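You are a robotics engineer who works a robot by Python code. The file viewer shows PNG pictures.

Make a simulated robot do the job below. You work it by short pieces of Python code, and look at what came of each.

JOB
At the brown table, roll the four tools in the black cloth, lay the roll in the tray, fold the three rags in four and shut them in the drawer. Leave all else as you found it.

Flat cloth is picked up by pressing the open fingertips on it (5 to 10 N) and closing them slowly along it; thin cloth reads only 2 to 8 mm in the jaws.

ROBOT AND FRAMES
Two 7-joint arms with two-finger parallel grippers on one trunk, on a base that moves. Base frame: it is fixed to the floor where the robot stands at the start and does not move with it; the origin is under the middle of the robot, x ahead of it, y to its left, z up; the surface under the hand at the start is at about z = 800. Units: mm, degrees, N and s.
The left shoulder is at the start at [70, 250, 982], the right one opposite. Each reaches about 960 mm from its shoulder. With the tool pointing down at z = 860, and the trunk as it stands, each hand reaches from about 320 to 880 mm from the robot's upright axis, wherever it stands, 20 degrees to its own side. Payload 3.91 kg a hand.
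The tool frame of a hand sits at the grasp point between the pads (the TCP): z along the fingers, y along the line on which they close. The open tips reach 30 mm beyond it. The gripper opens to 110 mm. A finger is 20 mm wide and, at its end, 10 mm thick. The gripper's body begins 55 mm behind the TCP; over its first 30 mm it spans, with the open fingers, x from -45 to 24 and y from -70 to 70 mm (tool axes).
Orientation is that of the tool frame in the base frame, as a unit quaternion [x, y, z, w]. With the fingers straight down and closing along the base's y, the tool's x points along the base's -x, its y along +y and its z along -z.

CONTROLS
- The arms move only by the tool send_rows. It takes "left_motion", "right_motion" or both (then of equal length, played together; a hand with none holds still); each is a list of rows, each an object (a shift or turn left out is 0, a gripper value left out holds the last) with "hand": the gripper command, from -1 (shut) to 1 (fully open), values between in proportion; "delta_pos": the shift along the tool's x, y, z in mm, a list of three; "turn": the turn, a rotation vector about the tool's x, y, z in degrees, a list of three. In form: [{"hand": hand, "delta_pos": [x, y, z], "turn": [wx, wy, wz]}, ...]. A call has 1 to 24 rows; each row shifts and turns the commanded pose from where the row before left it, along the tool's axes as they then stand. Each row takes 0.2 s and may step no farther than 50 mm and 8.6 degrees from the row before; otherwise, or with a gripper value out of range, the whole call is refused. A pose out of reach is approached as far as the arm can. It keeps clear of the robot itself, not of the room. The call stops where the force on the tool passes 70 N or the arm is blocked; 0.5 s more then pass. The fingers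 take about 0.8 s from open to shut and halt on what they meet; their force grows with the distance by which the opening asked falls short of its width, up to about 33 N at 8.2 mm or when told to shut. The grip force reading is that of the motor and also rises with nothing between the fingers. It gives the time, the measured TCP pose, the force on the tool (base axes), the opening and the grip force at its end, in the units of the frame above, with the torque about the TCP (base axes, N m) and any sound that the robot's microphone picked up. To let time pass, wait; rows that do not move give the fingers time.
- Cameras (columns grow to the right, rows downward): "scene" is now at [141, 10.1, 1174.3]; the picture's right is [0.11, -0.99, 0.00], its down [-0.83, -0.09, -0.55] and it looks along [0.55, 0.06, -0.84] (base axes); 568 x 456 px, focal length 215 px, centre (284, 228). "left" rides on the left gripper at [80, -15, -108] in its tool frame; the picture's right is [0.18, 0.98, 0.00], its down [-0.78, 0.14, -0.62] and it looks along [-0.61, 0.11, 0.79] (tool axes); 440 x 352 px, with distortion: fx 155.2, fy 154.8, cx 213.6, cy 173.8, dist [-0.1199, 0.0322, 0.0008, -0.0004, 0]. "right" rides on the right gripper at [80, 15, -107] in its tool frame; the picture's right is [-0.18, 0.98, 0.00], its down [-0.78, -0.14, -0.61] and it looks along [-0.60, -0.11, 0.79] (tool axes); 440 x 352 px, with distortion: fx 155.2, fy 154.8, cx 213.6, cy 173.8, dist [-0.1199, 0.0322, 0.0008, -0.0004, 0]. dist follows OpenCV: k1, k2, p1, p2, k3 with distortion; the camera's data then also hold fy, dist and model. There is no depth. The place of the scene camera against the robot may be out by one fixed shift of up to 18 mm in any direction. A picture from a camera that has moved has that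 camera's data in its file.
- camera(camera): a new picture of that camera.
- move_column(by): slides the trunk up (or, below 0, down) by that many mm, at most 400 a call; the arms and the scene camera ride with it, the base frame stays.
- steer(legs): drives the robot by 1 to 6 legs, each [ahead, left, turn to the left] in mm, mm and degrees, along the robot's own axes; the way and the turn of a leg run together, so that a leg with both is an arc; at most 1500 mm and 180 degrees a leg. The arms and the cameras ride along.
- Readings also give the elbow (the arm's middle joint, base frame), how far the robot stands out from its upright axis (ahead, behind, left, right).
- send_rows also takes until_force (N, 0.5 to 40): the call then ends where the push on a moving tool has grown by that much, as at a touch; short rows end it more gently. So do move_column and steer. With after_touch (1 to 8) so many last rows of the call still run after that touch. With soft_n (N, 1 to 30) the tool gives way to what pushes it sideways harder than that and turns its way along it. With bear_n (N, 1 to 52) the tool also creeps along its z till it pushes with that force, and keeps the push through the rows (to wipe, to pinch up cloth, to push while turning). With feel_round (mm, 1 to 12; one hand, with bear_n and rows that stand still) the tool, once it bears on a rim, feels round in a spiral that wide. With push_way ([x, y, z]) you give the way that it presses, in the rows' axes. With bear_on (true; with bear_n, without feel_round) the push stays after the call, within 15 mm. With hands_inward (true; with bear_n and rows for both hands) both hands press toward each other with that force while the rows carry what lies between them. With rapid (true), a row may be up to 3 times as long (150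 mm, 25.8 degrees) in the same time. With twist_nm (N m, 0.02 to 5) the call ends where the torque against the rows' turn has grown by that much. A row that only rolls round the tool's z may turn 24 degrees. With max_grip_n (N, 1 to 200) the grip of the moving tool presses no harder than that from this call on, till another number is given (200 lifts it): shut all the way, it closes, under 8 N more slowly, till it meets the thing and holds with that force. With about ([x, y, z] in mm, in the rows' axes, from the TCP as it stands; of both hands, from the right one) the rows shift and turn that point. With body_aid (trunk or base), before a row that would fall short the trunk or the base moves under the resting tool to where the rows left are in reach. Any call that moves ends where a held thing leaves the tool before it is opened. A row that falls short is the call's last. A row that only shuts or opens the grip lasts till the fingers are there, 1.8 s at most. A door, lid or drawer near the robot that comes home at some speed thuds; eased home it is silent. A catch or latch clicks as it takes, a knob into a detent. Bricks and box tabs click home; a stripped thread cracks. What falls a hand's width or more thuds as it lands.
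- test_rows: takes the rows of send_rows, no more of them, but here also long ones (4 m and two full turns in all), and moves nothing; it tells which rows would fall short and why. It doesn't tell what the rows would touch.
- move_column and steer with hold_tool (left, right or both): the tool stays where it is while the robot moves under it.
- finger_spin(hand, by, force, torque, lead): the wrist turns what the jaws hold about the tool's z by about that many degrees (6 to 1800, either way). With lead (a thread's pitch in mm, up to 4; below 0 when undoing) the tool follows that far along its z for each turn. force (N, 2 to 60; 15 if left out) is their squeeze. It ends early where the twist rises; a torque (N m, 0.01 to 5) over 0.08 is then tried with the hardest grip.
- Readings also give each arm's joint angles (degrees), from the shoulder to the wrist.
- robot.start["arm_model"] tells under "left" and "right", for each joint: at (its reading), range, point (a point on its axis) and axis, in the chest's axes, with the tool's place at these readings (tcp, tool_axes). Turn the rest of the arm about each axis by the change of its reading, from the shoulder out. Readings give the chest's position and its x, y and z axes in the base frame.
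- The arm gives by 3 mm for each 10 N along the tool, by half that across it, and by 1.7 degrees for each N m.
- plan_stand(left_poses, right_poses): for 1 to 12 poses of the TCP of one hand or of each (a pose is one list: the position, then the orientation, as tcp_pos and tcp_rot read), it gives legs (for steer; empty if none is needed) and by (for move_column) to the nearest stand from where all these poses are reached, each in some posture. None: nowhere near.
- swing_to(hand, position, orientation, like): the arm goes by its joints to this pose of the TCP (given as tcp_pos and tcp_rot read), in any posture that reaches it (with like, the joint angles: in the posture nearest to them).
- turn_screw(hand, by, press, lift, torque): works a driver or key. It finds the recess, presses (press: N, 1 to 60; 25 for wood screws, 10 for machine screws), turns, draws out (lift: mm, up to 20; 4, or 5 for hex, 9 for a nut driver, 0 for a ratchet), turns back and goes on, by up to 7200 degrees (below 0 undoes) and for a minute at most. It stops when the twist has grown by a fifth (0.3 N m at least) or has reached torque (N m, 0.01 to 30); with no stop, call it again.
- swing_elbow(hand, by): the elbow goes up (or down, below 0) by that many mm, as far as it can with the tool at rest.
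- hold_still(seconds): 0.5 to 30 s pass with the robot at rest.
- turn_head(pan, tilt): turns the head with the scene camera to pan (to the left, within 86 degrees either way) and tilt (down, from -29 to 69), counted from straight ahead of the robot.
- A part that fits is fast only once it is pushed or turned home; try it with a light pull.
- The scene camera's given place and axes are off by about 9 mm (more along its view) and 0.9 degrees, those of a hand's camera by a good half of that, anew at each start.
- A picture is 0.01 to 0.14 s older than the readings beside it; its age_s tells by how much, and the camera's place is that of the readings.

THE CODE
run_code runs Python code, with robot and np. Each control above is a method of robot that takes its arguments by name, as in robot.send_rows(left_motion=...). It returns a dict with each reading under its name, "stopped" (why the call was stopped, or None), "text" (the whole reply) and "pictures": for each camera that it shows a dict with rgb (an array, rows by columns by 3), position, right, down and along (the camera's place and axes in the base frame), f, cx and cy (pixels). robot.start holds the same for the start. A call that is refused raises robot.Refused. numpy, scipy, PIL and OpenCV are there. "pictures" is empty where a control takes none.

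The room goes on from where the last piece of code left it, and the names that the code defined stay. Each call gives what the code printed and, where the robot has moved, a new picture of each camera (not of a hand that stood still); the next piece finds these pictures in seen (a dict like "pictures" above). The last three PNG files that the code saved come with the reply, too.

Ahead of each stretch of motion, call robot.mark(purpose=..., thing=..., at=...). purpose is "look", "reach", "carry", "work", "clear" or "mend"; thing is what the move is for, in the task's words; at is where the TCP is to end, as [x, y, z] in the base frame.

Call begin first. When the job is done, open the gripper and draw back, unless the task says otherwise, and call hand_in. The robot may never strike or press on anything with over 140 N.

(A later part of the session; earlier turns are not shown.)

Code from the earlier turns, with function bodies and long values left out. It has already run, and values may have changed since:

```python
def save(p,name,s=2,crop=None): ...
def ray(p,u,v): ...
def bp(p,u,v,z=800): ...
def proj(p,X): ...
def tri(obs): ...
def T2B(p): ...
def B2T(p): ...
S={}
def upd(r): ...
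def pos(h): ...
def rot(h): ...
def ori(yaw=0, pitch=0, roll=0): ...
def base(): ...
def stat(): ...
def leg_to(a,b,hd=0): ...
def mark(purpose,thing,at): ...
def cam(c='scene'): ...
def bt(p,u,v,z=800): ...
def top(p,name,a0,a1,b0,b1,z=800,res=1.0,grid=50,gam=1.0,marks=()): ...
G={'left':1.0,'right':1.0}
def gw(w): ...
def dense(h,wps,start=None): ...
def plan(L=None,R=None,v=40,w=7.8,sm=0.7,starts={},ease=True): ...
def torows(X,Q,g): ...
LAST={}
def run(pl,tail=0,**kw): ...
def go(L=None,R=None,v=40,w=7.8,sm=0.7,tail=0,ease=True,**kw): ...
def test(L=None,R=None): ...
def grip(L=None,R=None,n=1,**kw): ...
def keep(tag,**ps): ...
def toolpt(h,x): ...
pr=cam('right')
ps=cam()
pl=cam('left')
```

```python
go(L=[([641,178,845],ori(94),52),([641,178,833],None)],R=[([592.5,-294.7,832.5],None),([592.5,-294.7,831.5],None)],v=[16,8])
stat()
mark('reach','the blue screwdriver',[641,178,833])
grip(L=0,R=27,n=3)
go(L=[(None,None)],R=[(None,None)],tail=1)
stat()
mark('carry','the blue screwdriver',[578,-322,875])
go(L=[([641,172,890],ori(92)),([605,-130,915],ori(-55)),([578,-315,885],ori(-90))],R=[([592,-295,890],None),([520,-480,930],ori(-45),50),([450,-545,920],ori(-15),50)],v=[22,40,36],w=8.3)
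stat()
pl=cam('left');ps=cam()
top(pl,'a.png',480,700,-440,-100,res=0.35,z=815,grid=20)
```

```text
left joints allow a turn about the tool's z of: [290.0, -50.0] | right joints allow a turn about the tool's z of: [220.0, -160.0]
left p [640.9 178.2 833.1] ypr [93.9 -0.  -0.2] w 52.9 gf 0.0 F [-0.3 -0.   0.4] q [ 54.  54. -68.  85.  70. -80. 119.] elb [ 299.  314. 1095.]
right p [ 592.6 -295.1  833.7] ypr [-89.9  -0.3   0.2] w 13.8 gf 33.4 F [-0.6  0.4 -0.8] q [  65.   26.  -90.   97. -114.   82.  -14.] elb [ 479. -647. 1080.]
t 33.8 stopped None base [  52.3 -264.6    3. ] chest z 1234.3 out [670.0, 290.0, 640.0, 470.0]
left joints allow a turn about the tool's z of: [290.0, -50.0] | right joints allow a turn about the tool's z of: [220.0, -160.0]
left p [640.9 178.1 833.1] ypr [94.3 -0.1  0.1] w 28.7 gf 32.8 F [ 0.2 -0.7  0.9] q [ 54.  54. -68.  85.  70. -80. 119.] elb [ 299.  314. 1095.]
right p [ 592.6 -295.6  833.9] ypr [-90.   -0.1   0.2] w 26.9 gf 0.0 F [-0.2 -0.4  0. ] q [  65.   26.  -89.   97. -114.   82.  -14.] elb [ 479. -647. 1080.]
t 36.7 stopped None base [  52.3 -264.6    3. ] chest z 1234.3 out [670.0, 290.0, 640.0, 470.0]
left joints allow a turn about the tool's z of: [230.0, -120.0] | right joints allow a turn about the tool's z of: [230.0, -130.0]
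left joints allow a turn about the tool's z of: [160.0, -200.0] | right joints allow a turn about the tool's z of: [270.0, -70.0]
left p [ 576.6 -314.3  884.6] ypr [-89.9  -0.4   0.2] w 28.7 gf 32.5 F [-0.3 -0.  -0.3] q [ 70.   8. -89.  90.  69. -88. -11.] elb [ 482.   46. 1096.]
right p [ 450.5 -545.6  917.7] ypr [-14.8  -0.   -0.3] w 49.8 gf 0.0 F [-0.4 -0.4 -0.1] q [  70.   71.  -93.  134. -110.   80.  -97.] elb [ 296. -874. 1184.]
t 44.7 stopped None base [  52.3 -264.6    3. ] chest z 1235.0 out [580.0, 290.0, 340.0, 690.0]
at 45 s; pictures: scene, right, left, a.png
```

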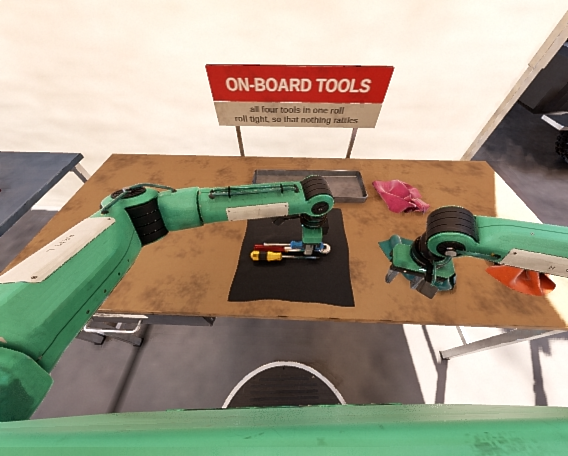

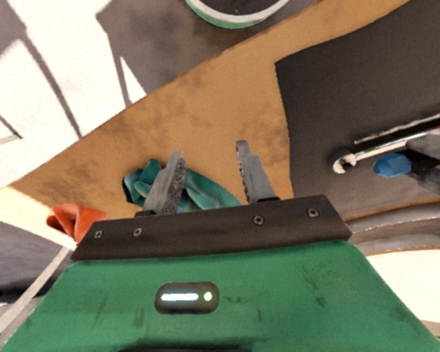

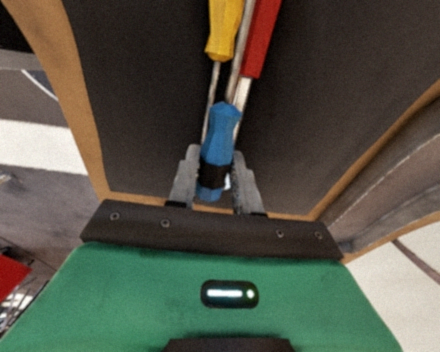

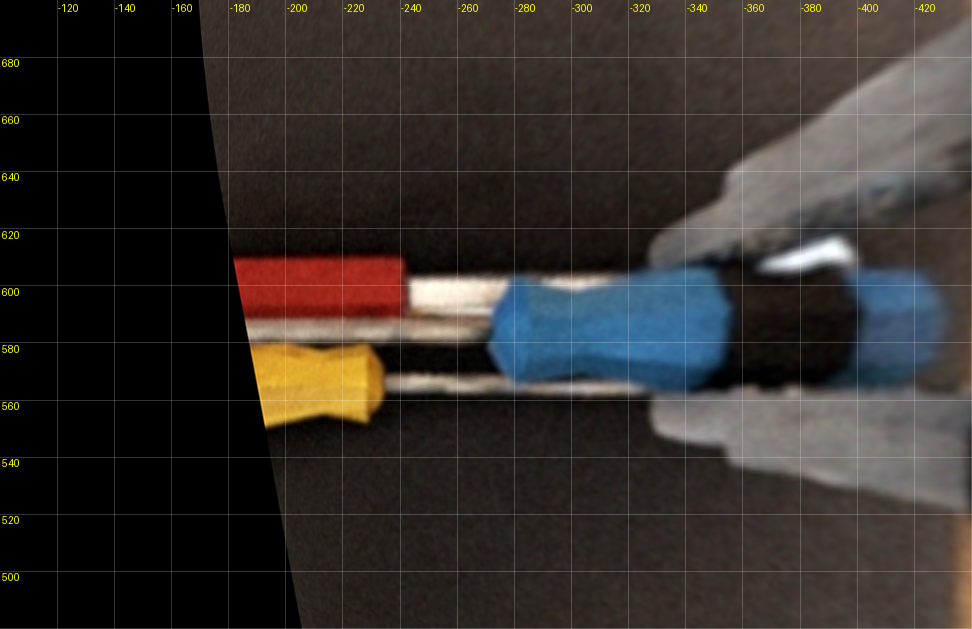

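```python
mark('carry','the blue screwdriver',[578,-303,847])
go(L=[([578,-303,862],None)],v=14)
go(L=[([578,-303,843],None)],v=3,ease=False,until_force=2)
stat()
grip(L=44,n=2)
mark('reach','the fourth tool (tyre gauge)',[740,103,875])
go(L=[([578,-300,895],None),([690,-20,910],None),([740,103,872],ori(-90.5),44)],v=[22,42,36])
stat()
pl=cam('left');ps=cam();keep('pre3',left=pl,scene=ps)
top(pl,'a.png',660,820,0,220,res=0.3,z=810,grid=20)
top(ps,'b.png',380,850,-520,-20,res=0.5,z=815,grid=20)
```

```text
left joints allow a turn about the tool's z of: [160.0, -210.0]
left joints allow a turn about the tool's z of: [160.0, -220.0] | stopped in row 7 (left hand): the force on the tool changed by as much as was asked; the commanded pose now lies on the row's line, as far along as the tool got
STOPPED stopped in row 7 (left hand): the force on the tool changed by as much as was asked; the commanded pose now lies on the row's line, as far along as the tool got
left p [ 578.3 -303.7  847. ] ypr [-89.9  -0.4   0.2] w 28.7 gf 33.1 F [ 0.  -0.1  1. ] q [ 67.   9. -91.  88.  66. -85. -13.] elb [ 474.   52. 1078.]
right p [ 450.3 -544.5  917.7] ypr [-14.8  -0.   -0.3] w 49.8 gf 0.1 F [-0.2 -0.1 -0.3] q [  70.   71.  -93.  134. -110.   80.  -96.] elb [ 297. -873. 1183.]
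t 47.7 stopped stopped in row 7 (left hand): the force on the tool changed by as much as was asked; the commanded pose now lies on the row's line, as far along as the tool got base [  52.3 -264.6    3. ] chest z 1235.0 out [580.0, 290.0, 350.0, 690.0]
left joints allow a turn about the tool's z of: [100.0, -240.0]
left p [741.4 103.3 870.5] ypr [-90.5   0.2  -0.5] w 43.9 gf 0.0 F [-0.2 -0.4  0.4] q [ 71.  40. -83.  68.  78. -80. -65.] elb [ 402.  244. 1132.]
right p [ 450.5 -543.6  918.2] ypr [-14.8  -0.   -0.3] w 49.8 gf 0.2 F [-0.4  0.1 -0.2] q [  70.   71.  -93.  134. -110.   80.  -96.] elb [ 296. -874. 1184.]
t 52.2 stopped None base [  52.3 -264.6    3. ] chest z 1235.4 out [760.0, 290.0, 560.0, 690.0]
at 52 s; pictures: scene, left, a.png, b.png
```

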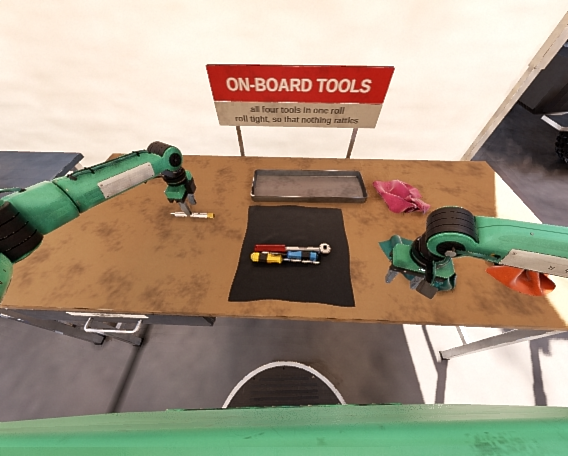

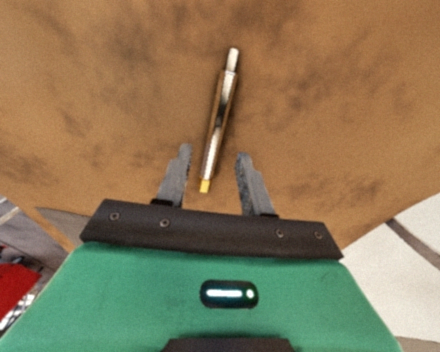

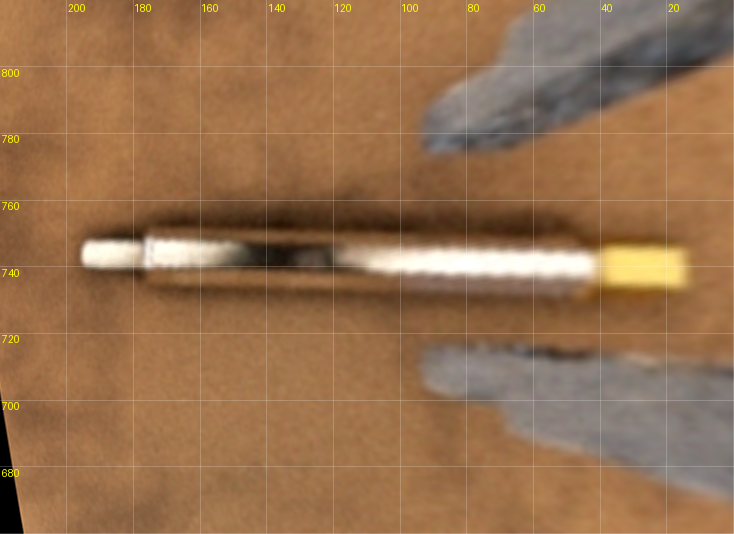

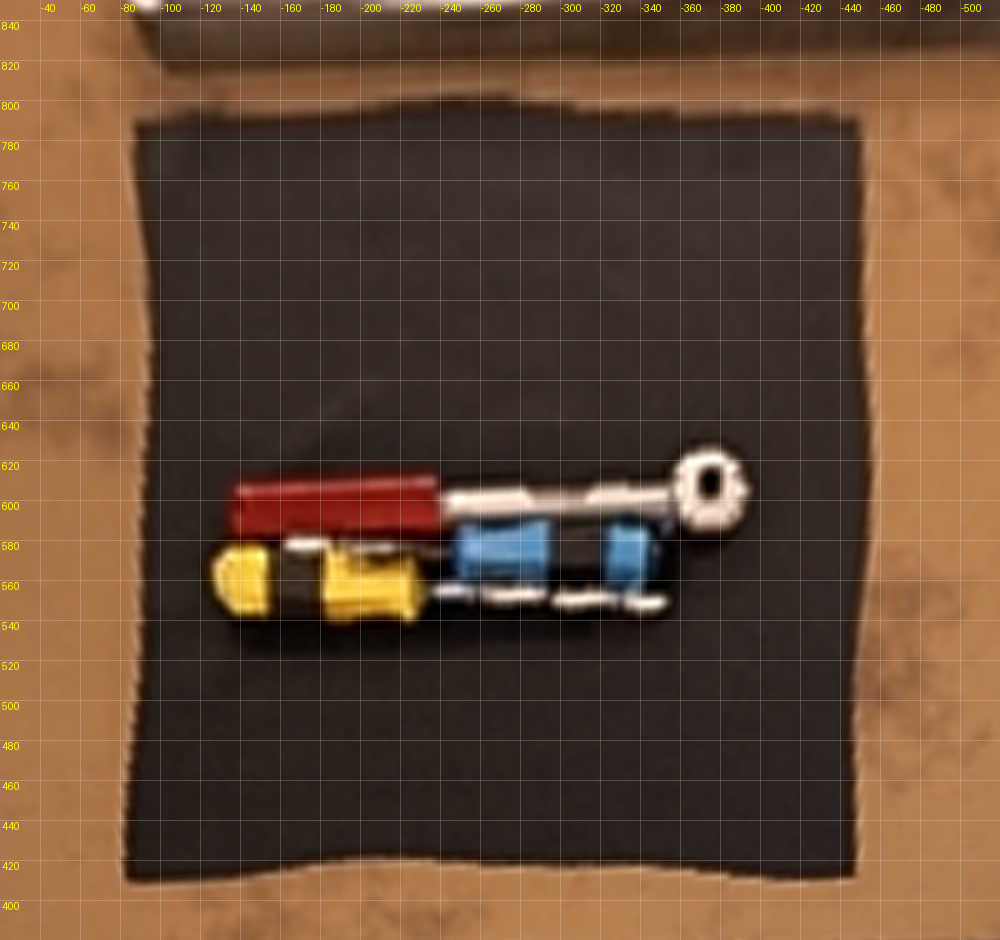

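```python
go(L=[([741,116,850],ori(-91),38),([741,116,833],None)],v=[16,9])
grip(L=0,n=2);go(L=[(None,None)],tail=1)
stat()
mark('carry','the fourth tool (tyre gauge)',[587,-241,855])
go(L=[([735,108,888],None),([600,-215,900],ori(-86)),([587,-241,872],None)],v=[22,42,20])
go(L=[([587,-241,850],None)],v=3,ease=False,until_force=2)
stat()
pl=cam('left');save(pl,'a.png',3)
```

```text
left joints allow a turn about the tool's z of: [100.0, -240.0]
left joints allow a turn about the tool's z of: [100.0, -240.0]
left p [741.7 116.  832.6] ypr [-91.4  -0.1   0.5] w 14.6 gf 32.6 F [-0.3 -0.4  0.4] q [ 68.  38. -83.  64.  77. -76. -68.] elb [ 401.  239. 1116.]
right p [ 450.5 -543.7  918.1] ypr [-14.8  -0.   -0.3] w 49.8 gf 0.1 F [-0.4  0.1 -0.1] q [  70.   71.  -93.  134. -110.   80.  -96.] elb [ 296. -874. 1184.]
t 55.6 stopped None base [  52.3 -264.6    3. ] chest z 1235.4 out [770.0, 290.0, 560.0, 690.0]
left joints allow a turn about the tool's z of: [160.0, -200.0]
left joints allow a turn about the tool's z of: [160.0, -210.0] | stopped in row 8 (left hand): the force on the tool changed by as much as was asked; the commanded pose now lies on the row's line, as far along as the tool got
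STOPPED stopped in row 8 (left hand): the force on the tool changed by as much as was asked; the commanded pose now lies on the row's line, as far along as the tool got
left p [ 587.6 -241.6  857.2] ypr [-85.9  -0.   -0.2] w 14.6 gf 33.0 F [-0.5 -0.1  0.6] q [ 67.  17. -88.  93.  67. -86. -12.] elb [ 461.  109. 1082.]
right p [ 450.6 -544.6  917.8] ypr [-14.8  -0.   -0.3] w 49.8 gf 0.1 F [-0.4 -0.1 -0.2] q [  70.   71.  -93.  134. -110.   80.  -96.] elb [ 297. -873. 1183.]
t 61.6 stopped stopped in row 8 (left hand): the force on the tool changed by as much as was asked; the commanded pose now lies on the row's line, as far along as the tool got base [  52.3 -264.6    3. ] chest z 1235.2 out [590.0, 290.0, 410.0, 690.0]
at 62 s; pictures: scene, left, a.png
```

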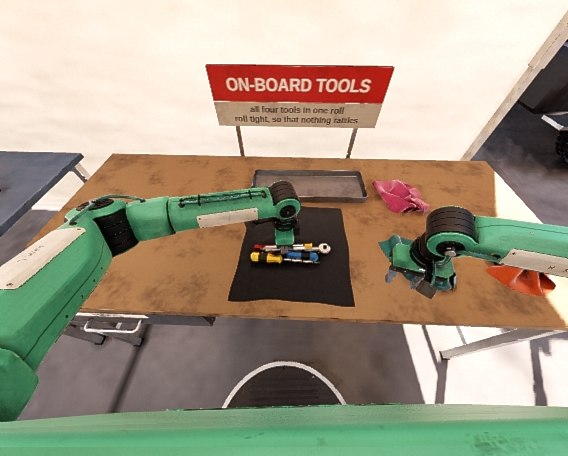

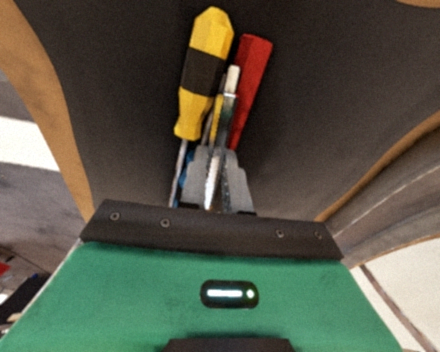

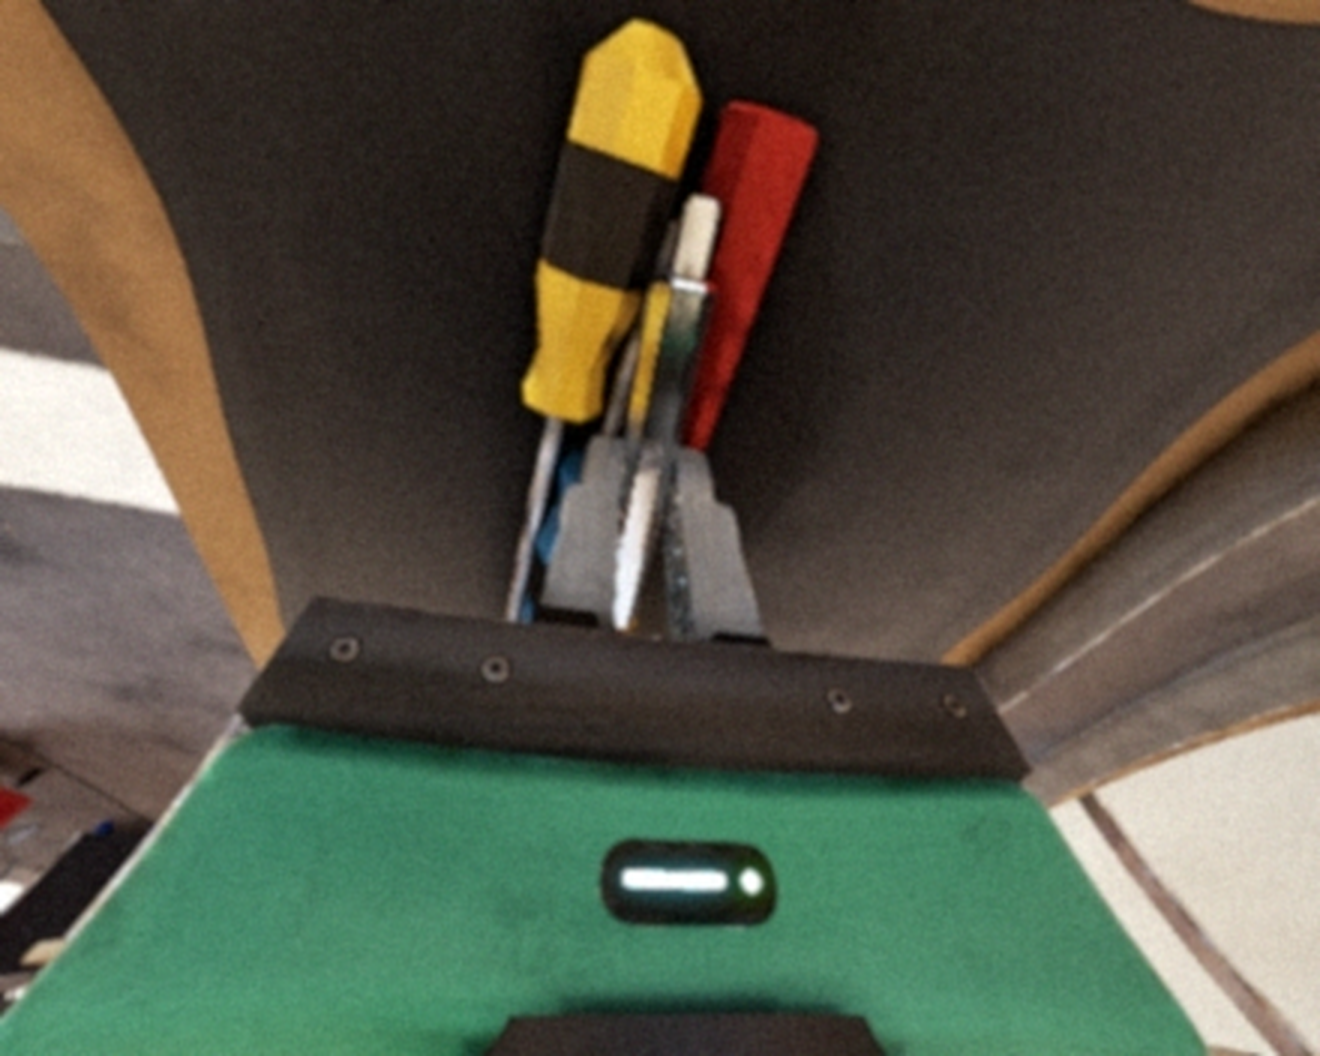

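```python
def tip(p,r,w=None): return (np.array(p,float)-r.apply([0,0,30]),r,w)
def tippos(h): return pos(h)+rot(h).apply([0,0,30])
grip(L=26,n=2)
mark('reach','the black cloth (near edge)',[430,-148,840])
go(L=[([586,-240,895],None),([470,-170,900],ori(-25),46),([431,-148,868],ori(0),46)],R=[([448,-520,915],None),([436,-420,895],ori(-3),46),([430,-394,868],ori(0),46)],v=[20,36,20])
stat()
pl=cam('left');pr=cam('right');ps=cam();keep('prepinch',left=pl,right=pr,scene=ps)
top(pl,'a.png',370,660,-400,-40,res=0.4,z=802,grid=20,gam=.7)
top(pr,'b.png',370,660,-500,-140,res=0.4,z=802,grid=20,gam=.7)
top(ps,'c.png',380,850,-520,-20,res=0.5,z=815,grid=20)
```

```text
left joints allow a turn about the tool's z of: [270.0, -100.0] | right joints allow a turn about the tool's z of: [280.0, -90.0]
left p [ 431.3 -148.2  866.5] ypr [-0.  -0.4  0.1] w 46.1 gf 0.1 F [-0.1  0.1  0.5] q [ 51.  35. -80. 126.  56. -97.  83.] elb [ 366.  216. 1025.]
right p [ 430.3 -393.5  868.3] ypr [-0.2  0.2  0.1] w 46.8 gf 0.0 F [-0.  -0.2 -0.2] q [  66.   44.  -97.  131. -119.   84.  -88.] elb [ 422. -761. 1109.]
t 66.0 stopped None base [  52.3 -264.6    3. ] chest z 1234.7 out [430.0, 290.0, 530.0, 590.0]
at 66 s; pictures: scene, right, left, a.png, b.png, c.png
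```

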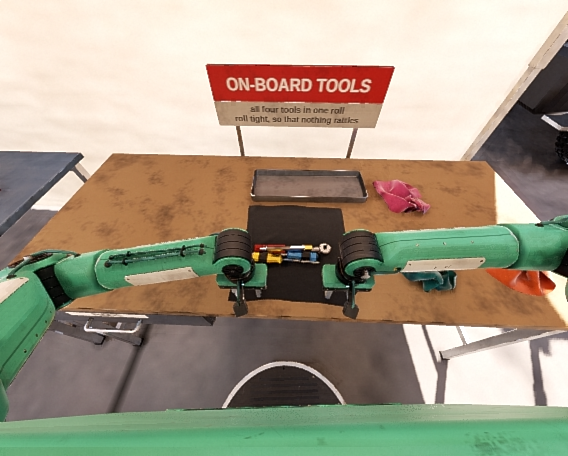

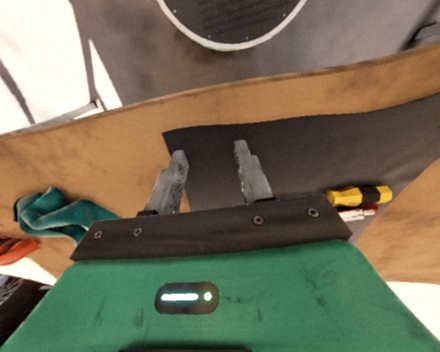

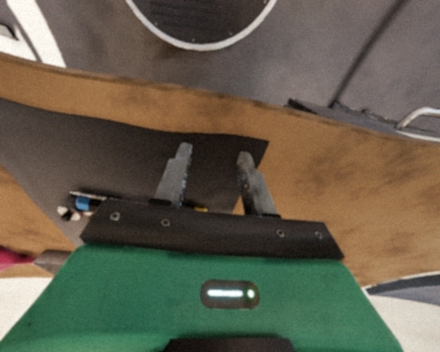

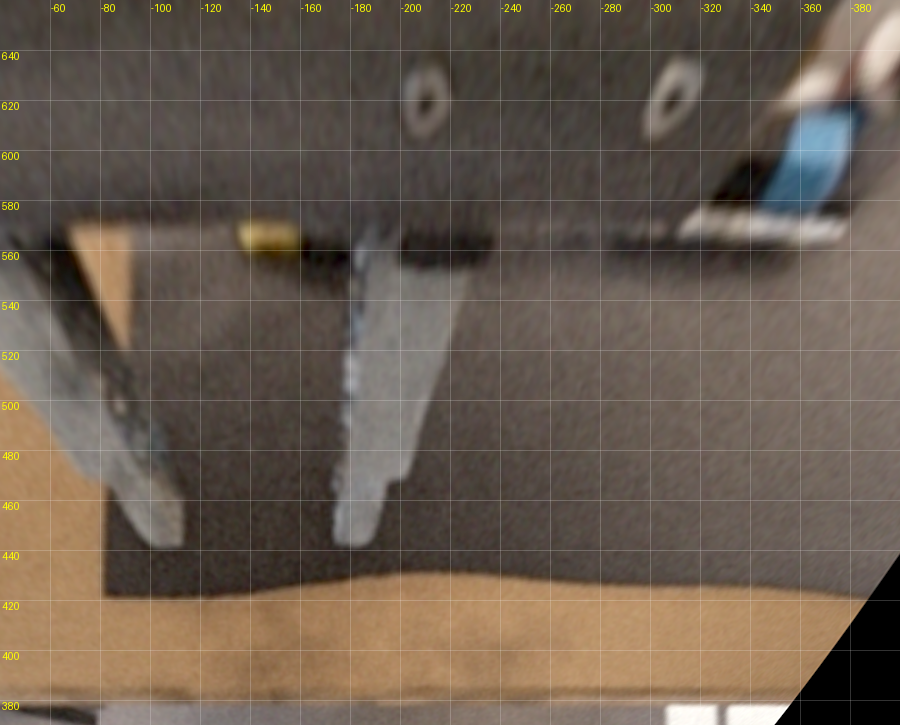

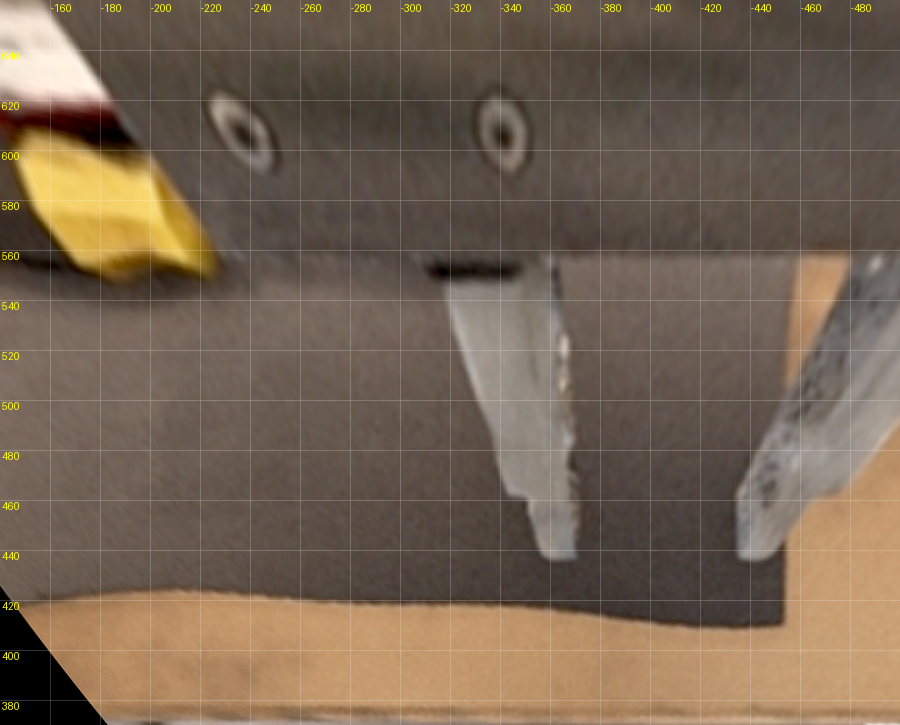

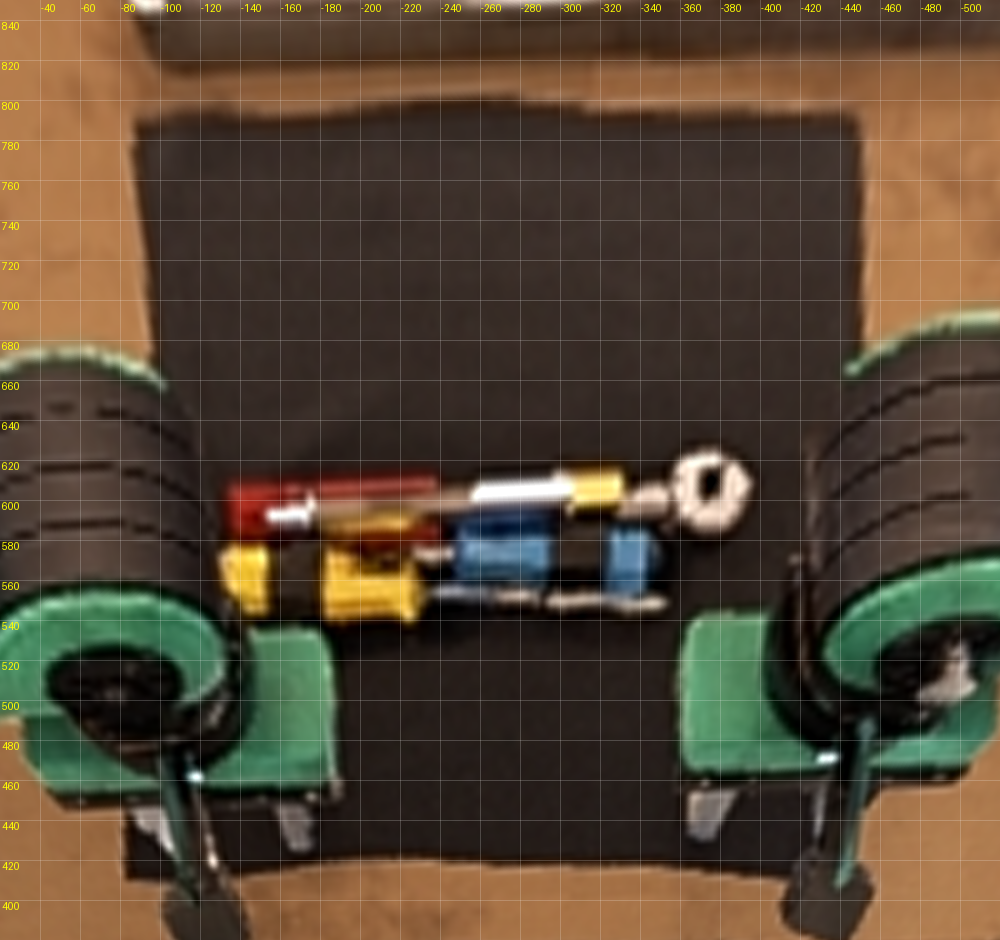

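```python
go(L=[([433,-136,845],None),([433,-136,835],None)],R=[([428,-400,845],None),([428,-400,835],None)],v=[14,6])
stat()
def pinch(hs,shift={},n=9,f=7,pre=3,post=3,w1=0):
    a={}
    for h in hs:
        d=rot(h).inv().apply(shift.get(h,[0,0,0]))/n
        a[h+'_motion']=[{'hand':G[h]}]*pre+[{'hand':float(G[h]+(gw(w1)-G[h])*(i+1)/n),'delta_pos':[float(x) for x in d]} for i in range(n)]+[{'hand':gw(w1)}]*post
        G[h]=gw(w1)
    r=upd(robot.send_rows(**a,bear_n=f));LAST['r']=r
    print([l for l in r['text'].split('\n') if not any(l.startswith(s) for s in('time','left_','right_','trunk travel','robot x','stands out','chest','head pan','left joints','right joints'))])
    return r
mark('work','the black cloth (pinch the near edge)',[433,-156,832])
r=pinch(['left','right'],{'left':[0,-20,0],'right':[0,20,0]})
stat()
save(cam('left'),'a.png',4,(100,80,330,230));save(cam('right'),'b.png',4,(100,80,330,230))
```

```text
left joints allow a turn about the tool's z of: [280.0, -110.0] | right joints allow a turn about the tool's z of: [290.0, -100.0]
left p [ 432.2 -135.9  835. ] ypr [-0.  -0.3  0.1] w 46.1 gf 0.1 F [-0.2 -0.3  0.5] q [ 49.  37. -82. 124.  53. -93.  80.] elb [ 350.  226. 1018.]
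right p [ 427.5 -400.1  835. ] ypr [-0.2  0.2  0.1] w 46.8 gf 0.0 F [-0.6 -0.2  0. ] q [  62.   45.  -99.  128. -123.   81.  -89.] elb [ 412. -764. 1095.]
t 67.3 stopped None base [  52.3 -264.6    3. ] chest z 1234.8 out [430.0, 290.0, 540.0, 590.0]
[]
left p [ 432.3 -155.9  832.2] ypr [ 0.2 -0.2  0.2] w 2.4 gf 33.4 F [0.4 1.6 7.7] q [ 48.  34. -82. 122.  52. -94.  82.] elb [ 360.  207. 1009.]
right p [ 427.7 -380.4  831.7] ypr [ 0.3 -0.2  0.2] w 2.4 gf 32.6 F [ 0.  -1.9  6.1] q [  62.   42.  -99.  127. -124.   82.  -88.] elb [ 424. -746. 1086.]
t 70.7 stopped None base [  52.3 -264.6    3. ] chest z 1234.9 out [430.0, 290.0, 520.0, 580.0]
at 71 s; pictures: scene, right, left, a.png, b.png
```

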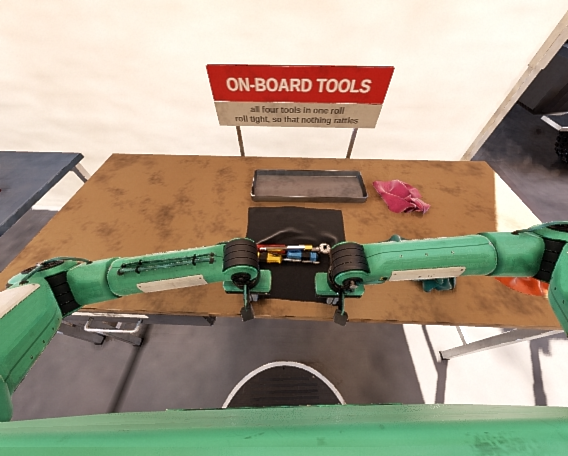

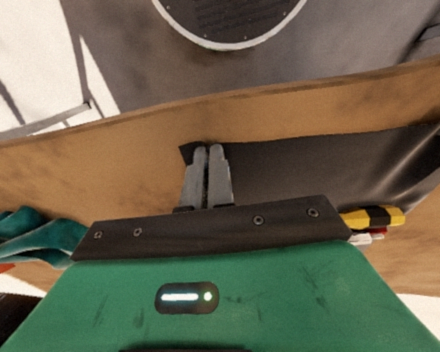

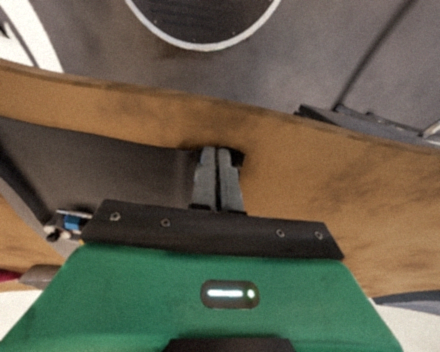

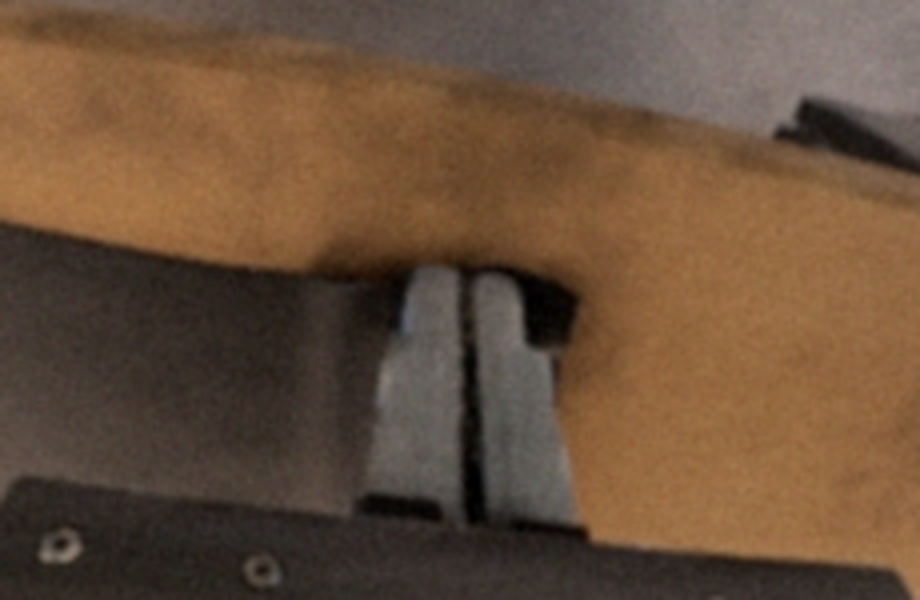

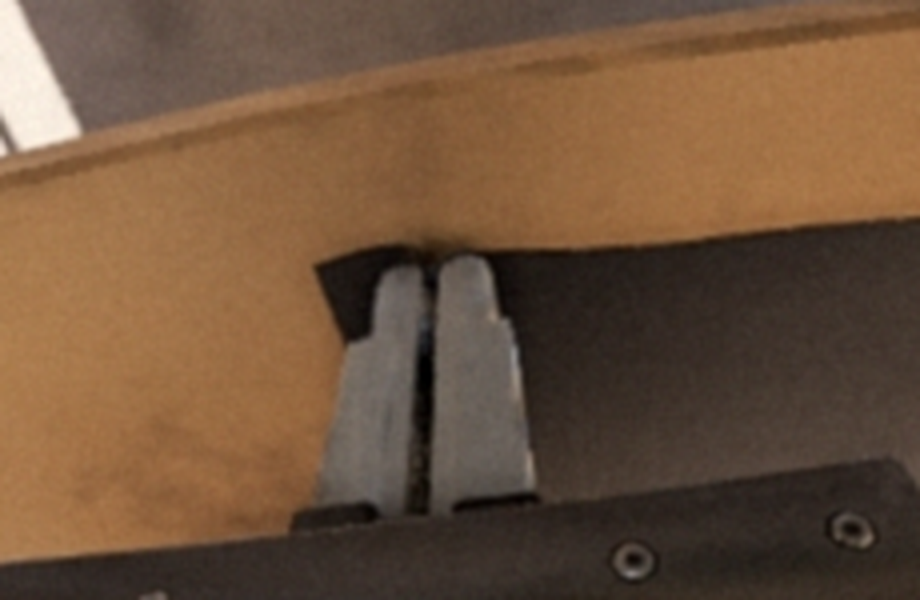

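```python
mark('work','the black cloth (lay the edge over the tools)',[600,-156,915])
def arc(b,da): return [tip([a+da,b,z],ori(0,p)) for a,z,p in((440,835,0),(468,875,3),(515,900,10),(560,902,18),(592,884,25))]
test(L=arc(-156,0)+[tip([628,-156,812],ori(0,35))],R=arc(-380,-2)+[tip([628,-380,812],ori(0,35))])
go(L=arc(-156,0),R=arc(-380,-2),v=18)
stat()
pl=cam('left');pr=cam('right');ps=cam()
save(pl,'a.png',3,(0,0,440,240));save(pr,'b.png',3,(0,0,440,240));save(ps,'c.png',6,(200,170,400,320))
```

```text
every row is in reach
left joints allow a turn about the tool's z of: [220.0, -110.0] | right joints allow a turn about the tool's z of: [290.0, -50.0]
left p [ 604.7 -156.4  908. ] ypr [-0.  24.8 -0.2] w 2.4 gf 33.1 F [-0.9 -0.2  0.2] q [  67.   22.  -78.   82.   89. -103.   58.] elb [ 453.  138. 1092.]
right p [ 602.4 -380.3  908.2] ypr [-0.6 25.   0.1] w 2.4 gf 32.7 F [-0.4  0.  -0.1] q [  72.   32.  -87.   89.  -83.   96. -120.] elb [ 479. -689. 1131.]
t 74.0 stopped None base [  52.2 -264.5    3. ] chest z 1236.1 out [700.0, 290.0, 460.0, 520.0]
at 75 s; pictures: scene, right, left, a.png, b.png, c.png
```

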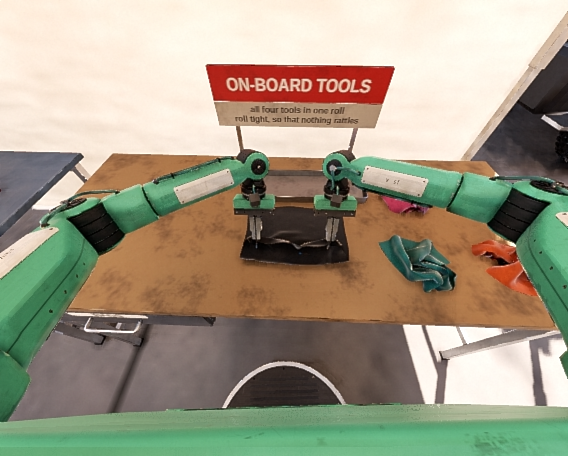

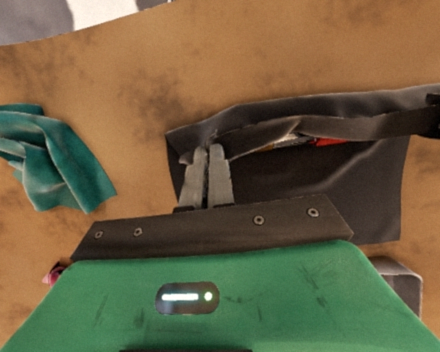

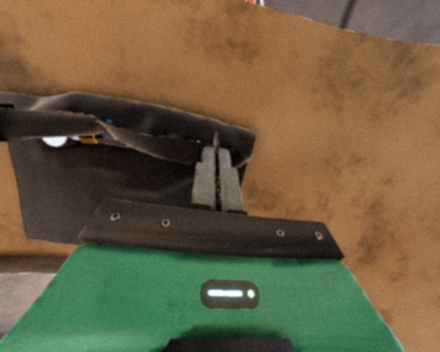

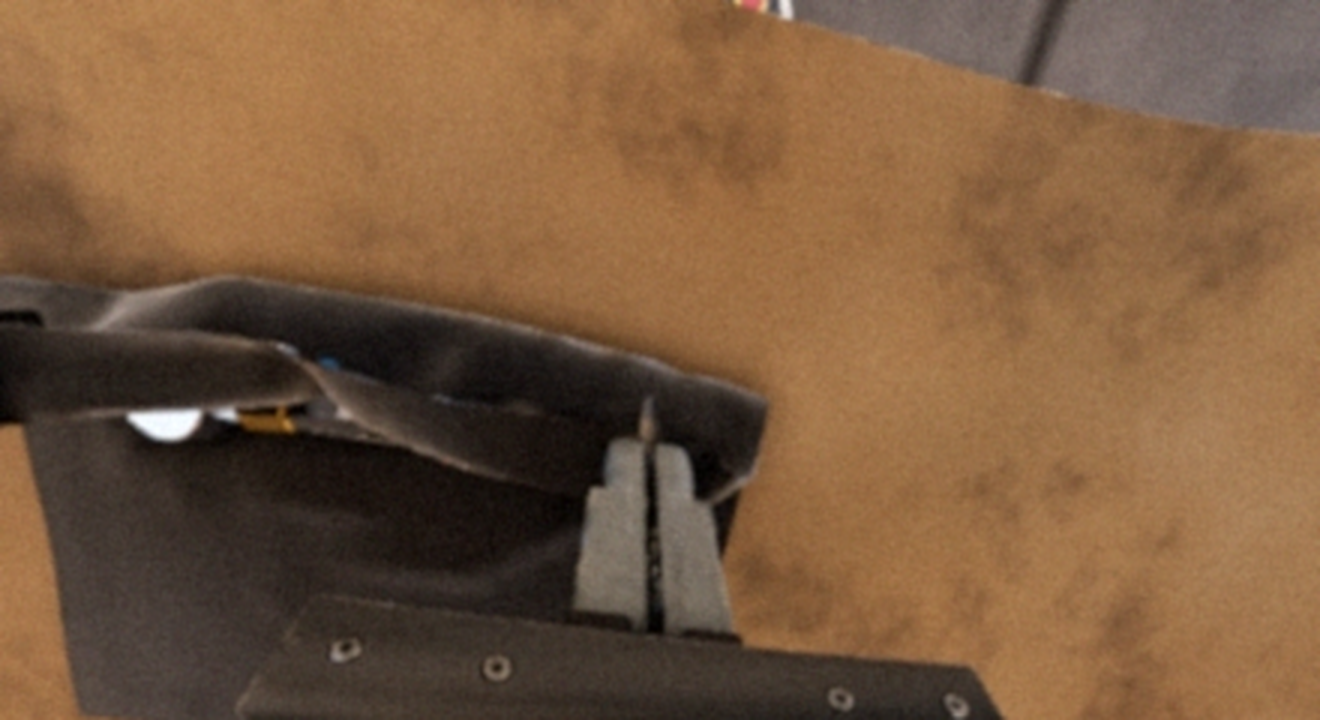

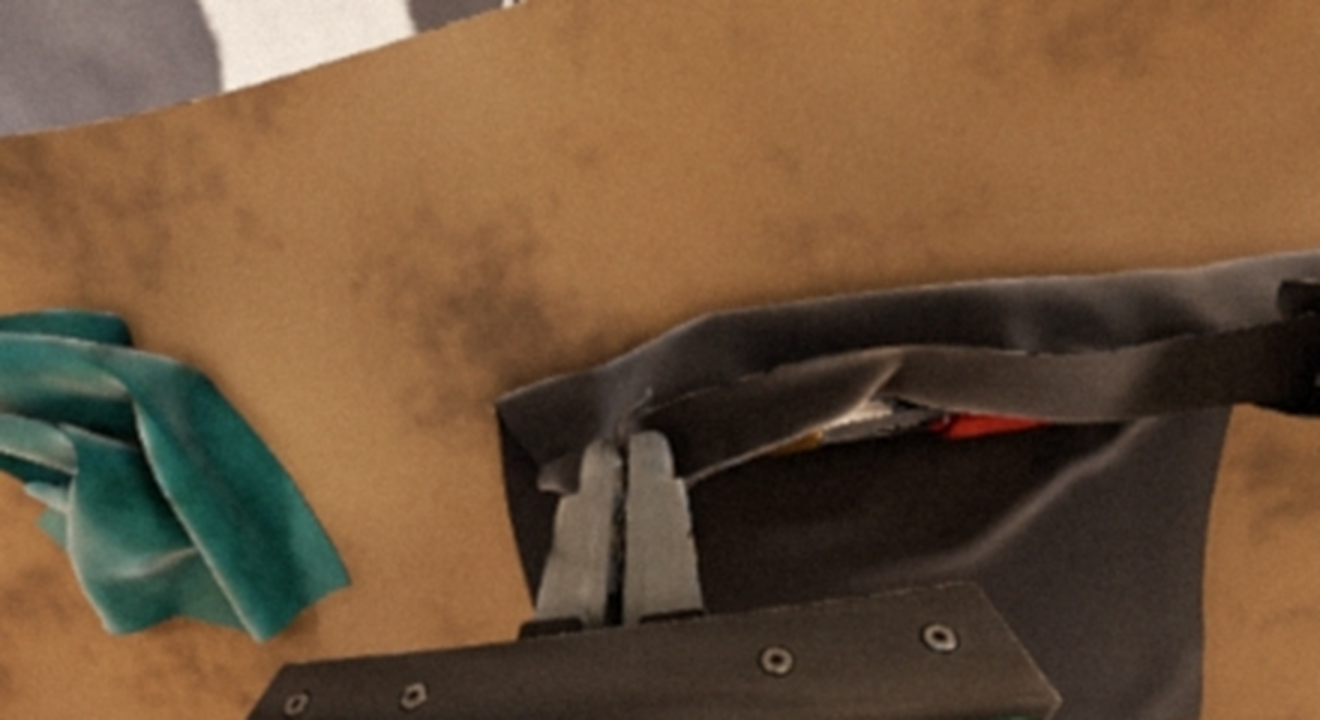

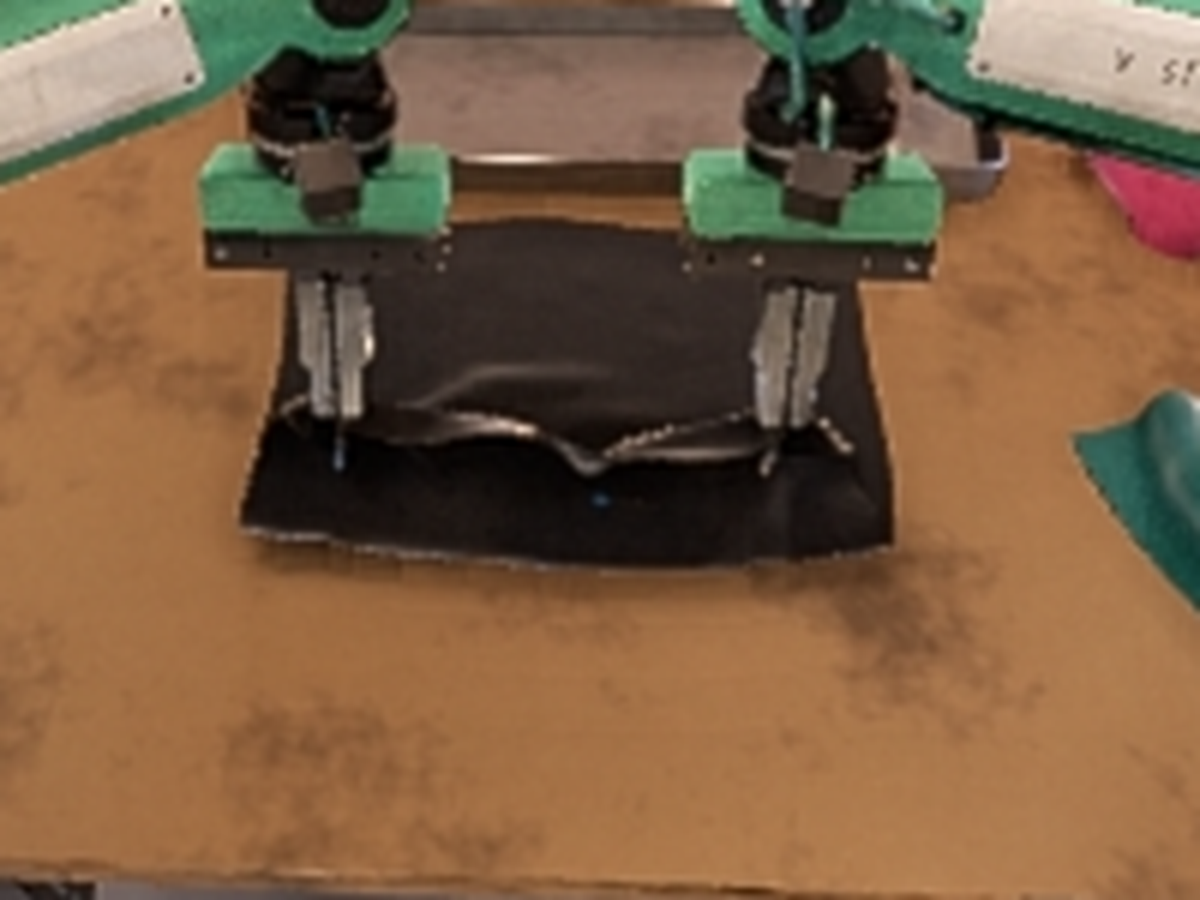

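```python
mark('work','the black cloth (lay the edge over the tools)',[650,-152,840])
go(L=[tip([618,-152,862],ori(0,30)),tip([633,-152,835],ori(0,35)),tip([635,-152,816],ori(0,35))],R=[tip([620,-384,862],ori(0,30)),tip([638,-384,835],ori(0,35)),tip([640,-384,816],ori(0,35))],v=12,tail=2)
stat()
pl=cam('left');pr=cam('right');ps=cam()
save(pl,'a.png',3,(0,0,440,240));save(pr,'b.png',3,(0,0,440,240));top(ps,'c.png',450,850,-520,-20,res=0.5,z=820,grid=20,gam=.7)
```

```text
left joints allow a turn about the tool's z of: [210.0, -130.0] | right joints allow a turn about the tool's z of: [310.0, -30.0]
left p [ 654.  -151.6  842.9] ypr [ 0.  35.1 -0. ] w 2.4 gf 33.1 F [ 1.8 -0.   6. ] q [  67.   12.  -84.   54.   93. -105.   41.] elb [ 472.   69. 1083.]
right p [ 657.6 -384.4  841.1] ypr [-0.1 35.   0. ] w 2.4 gf 33.3 F [ 0.2 -0.2  1.6] q [  69.   22.  -88.   62.  -81.  101. -136.] elb [ 496. -622. 1099.]
t 77.6 stopped None base [  52.4 -264.6    3. ] chest z 1235.4 out [780.0, 290.0, 390.0, 460.0]
at 78 s; pictures: scene, right, left, a.png, b.png, c.png
```

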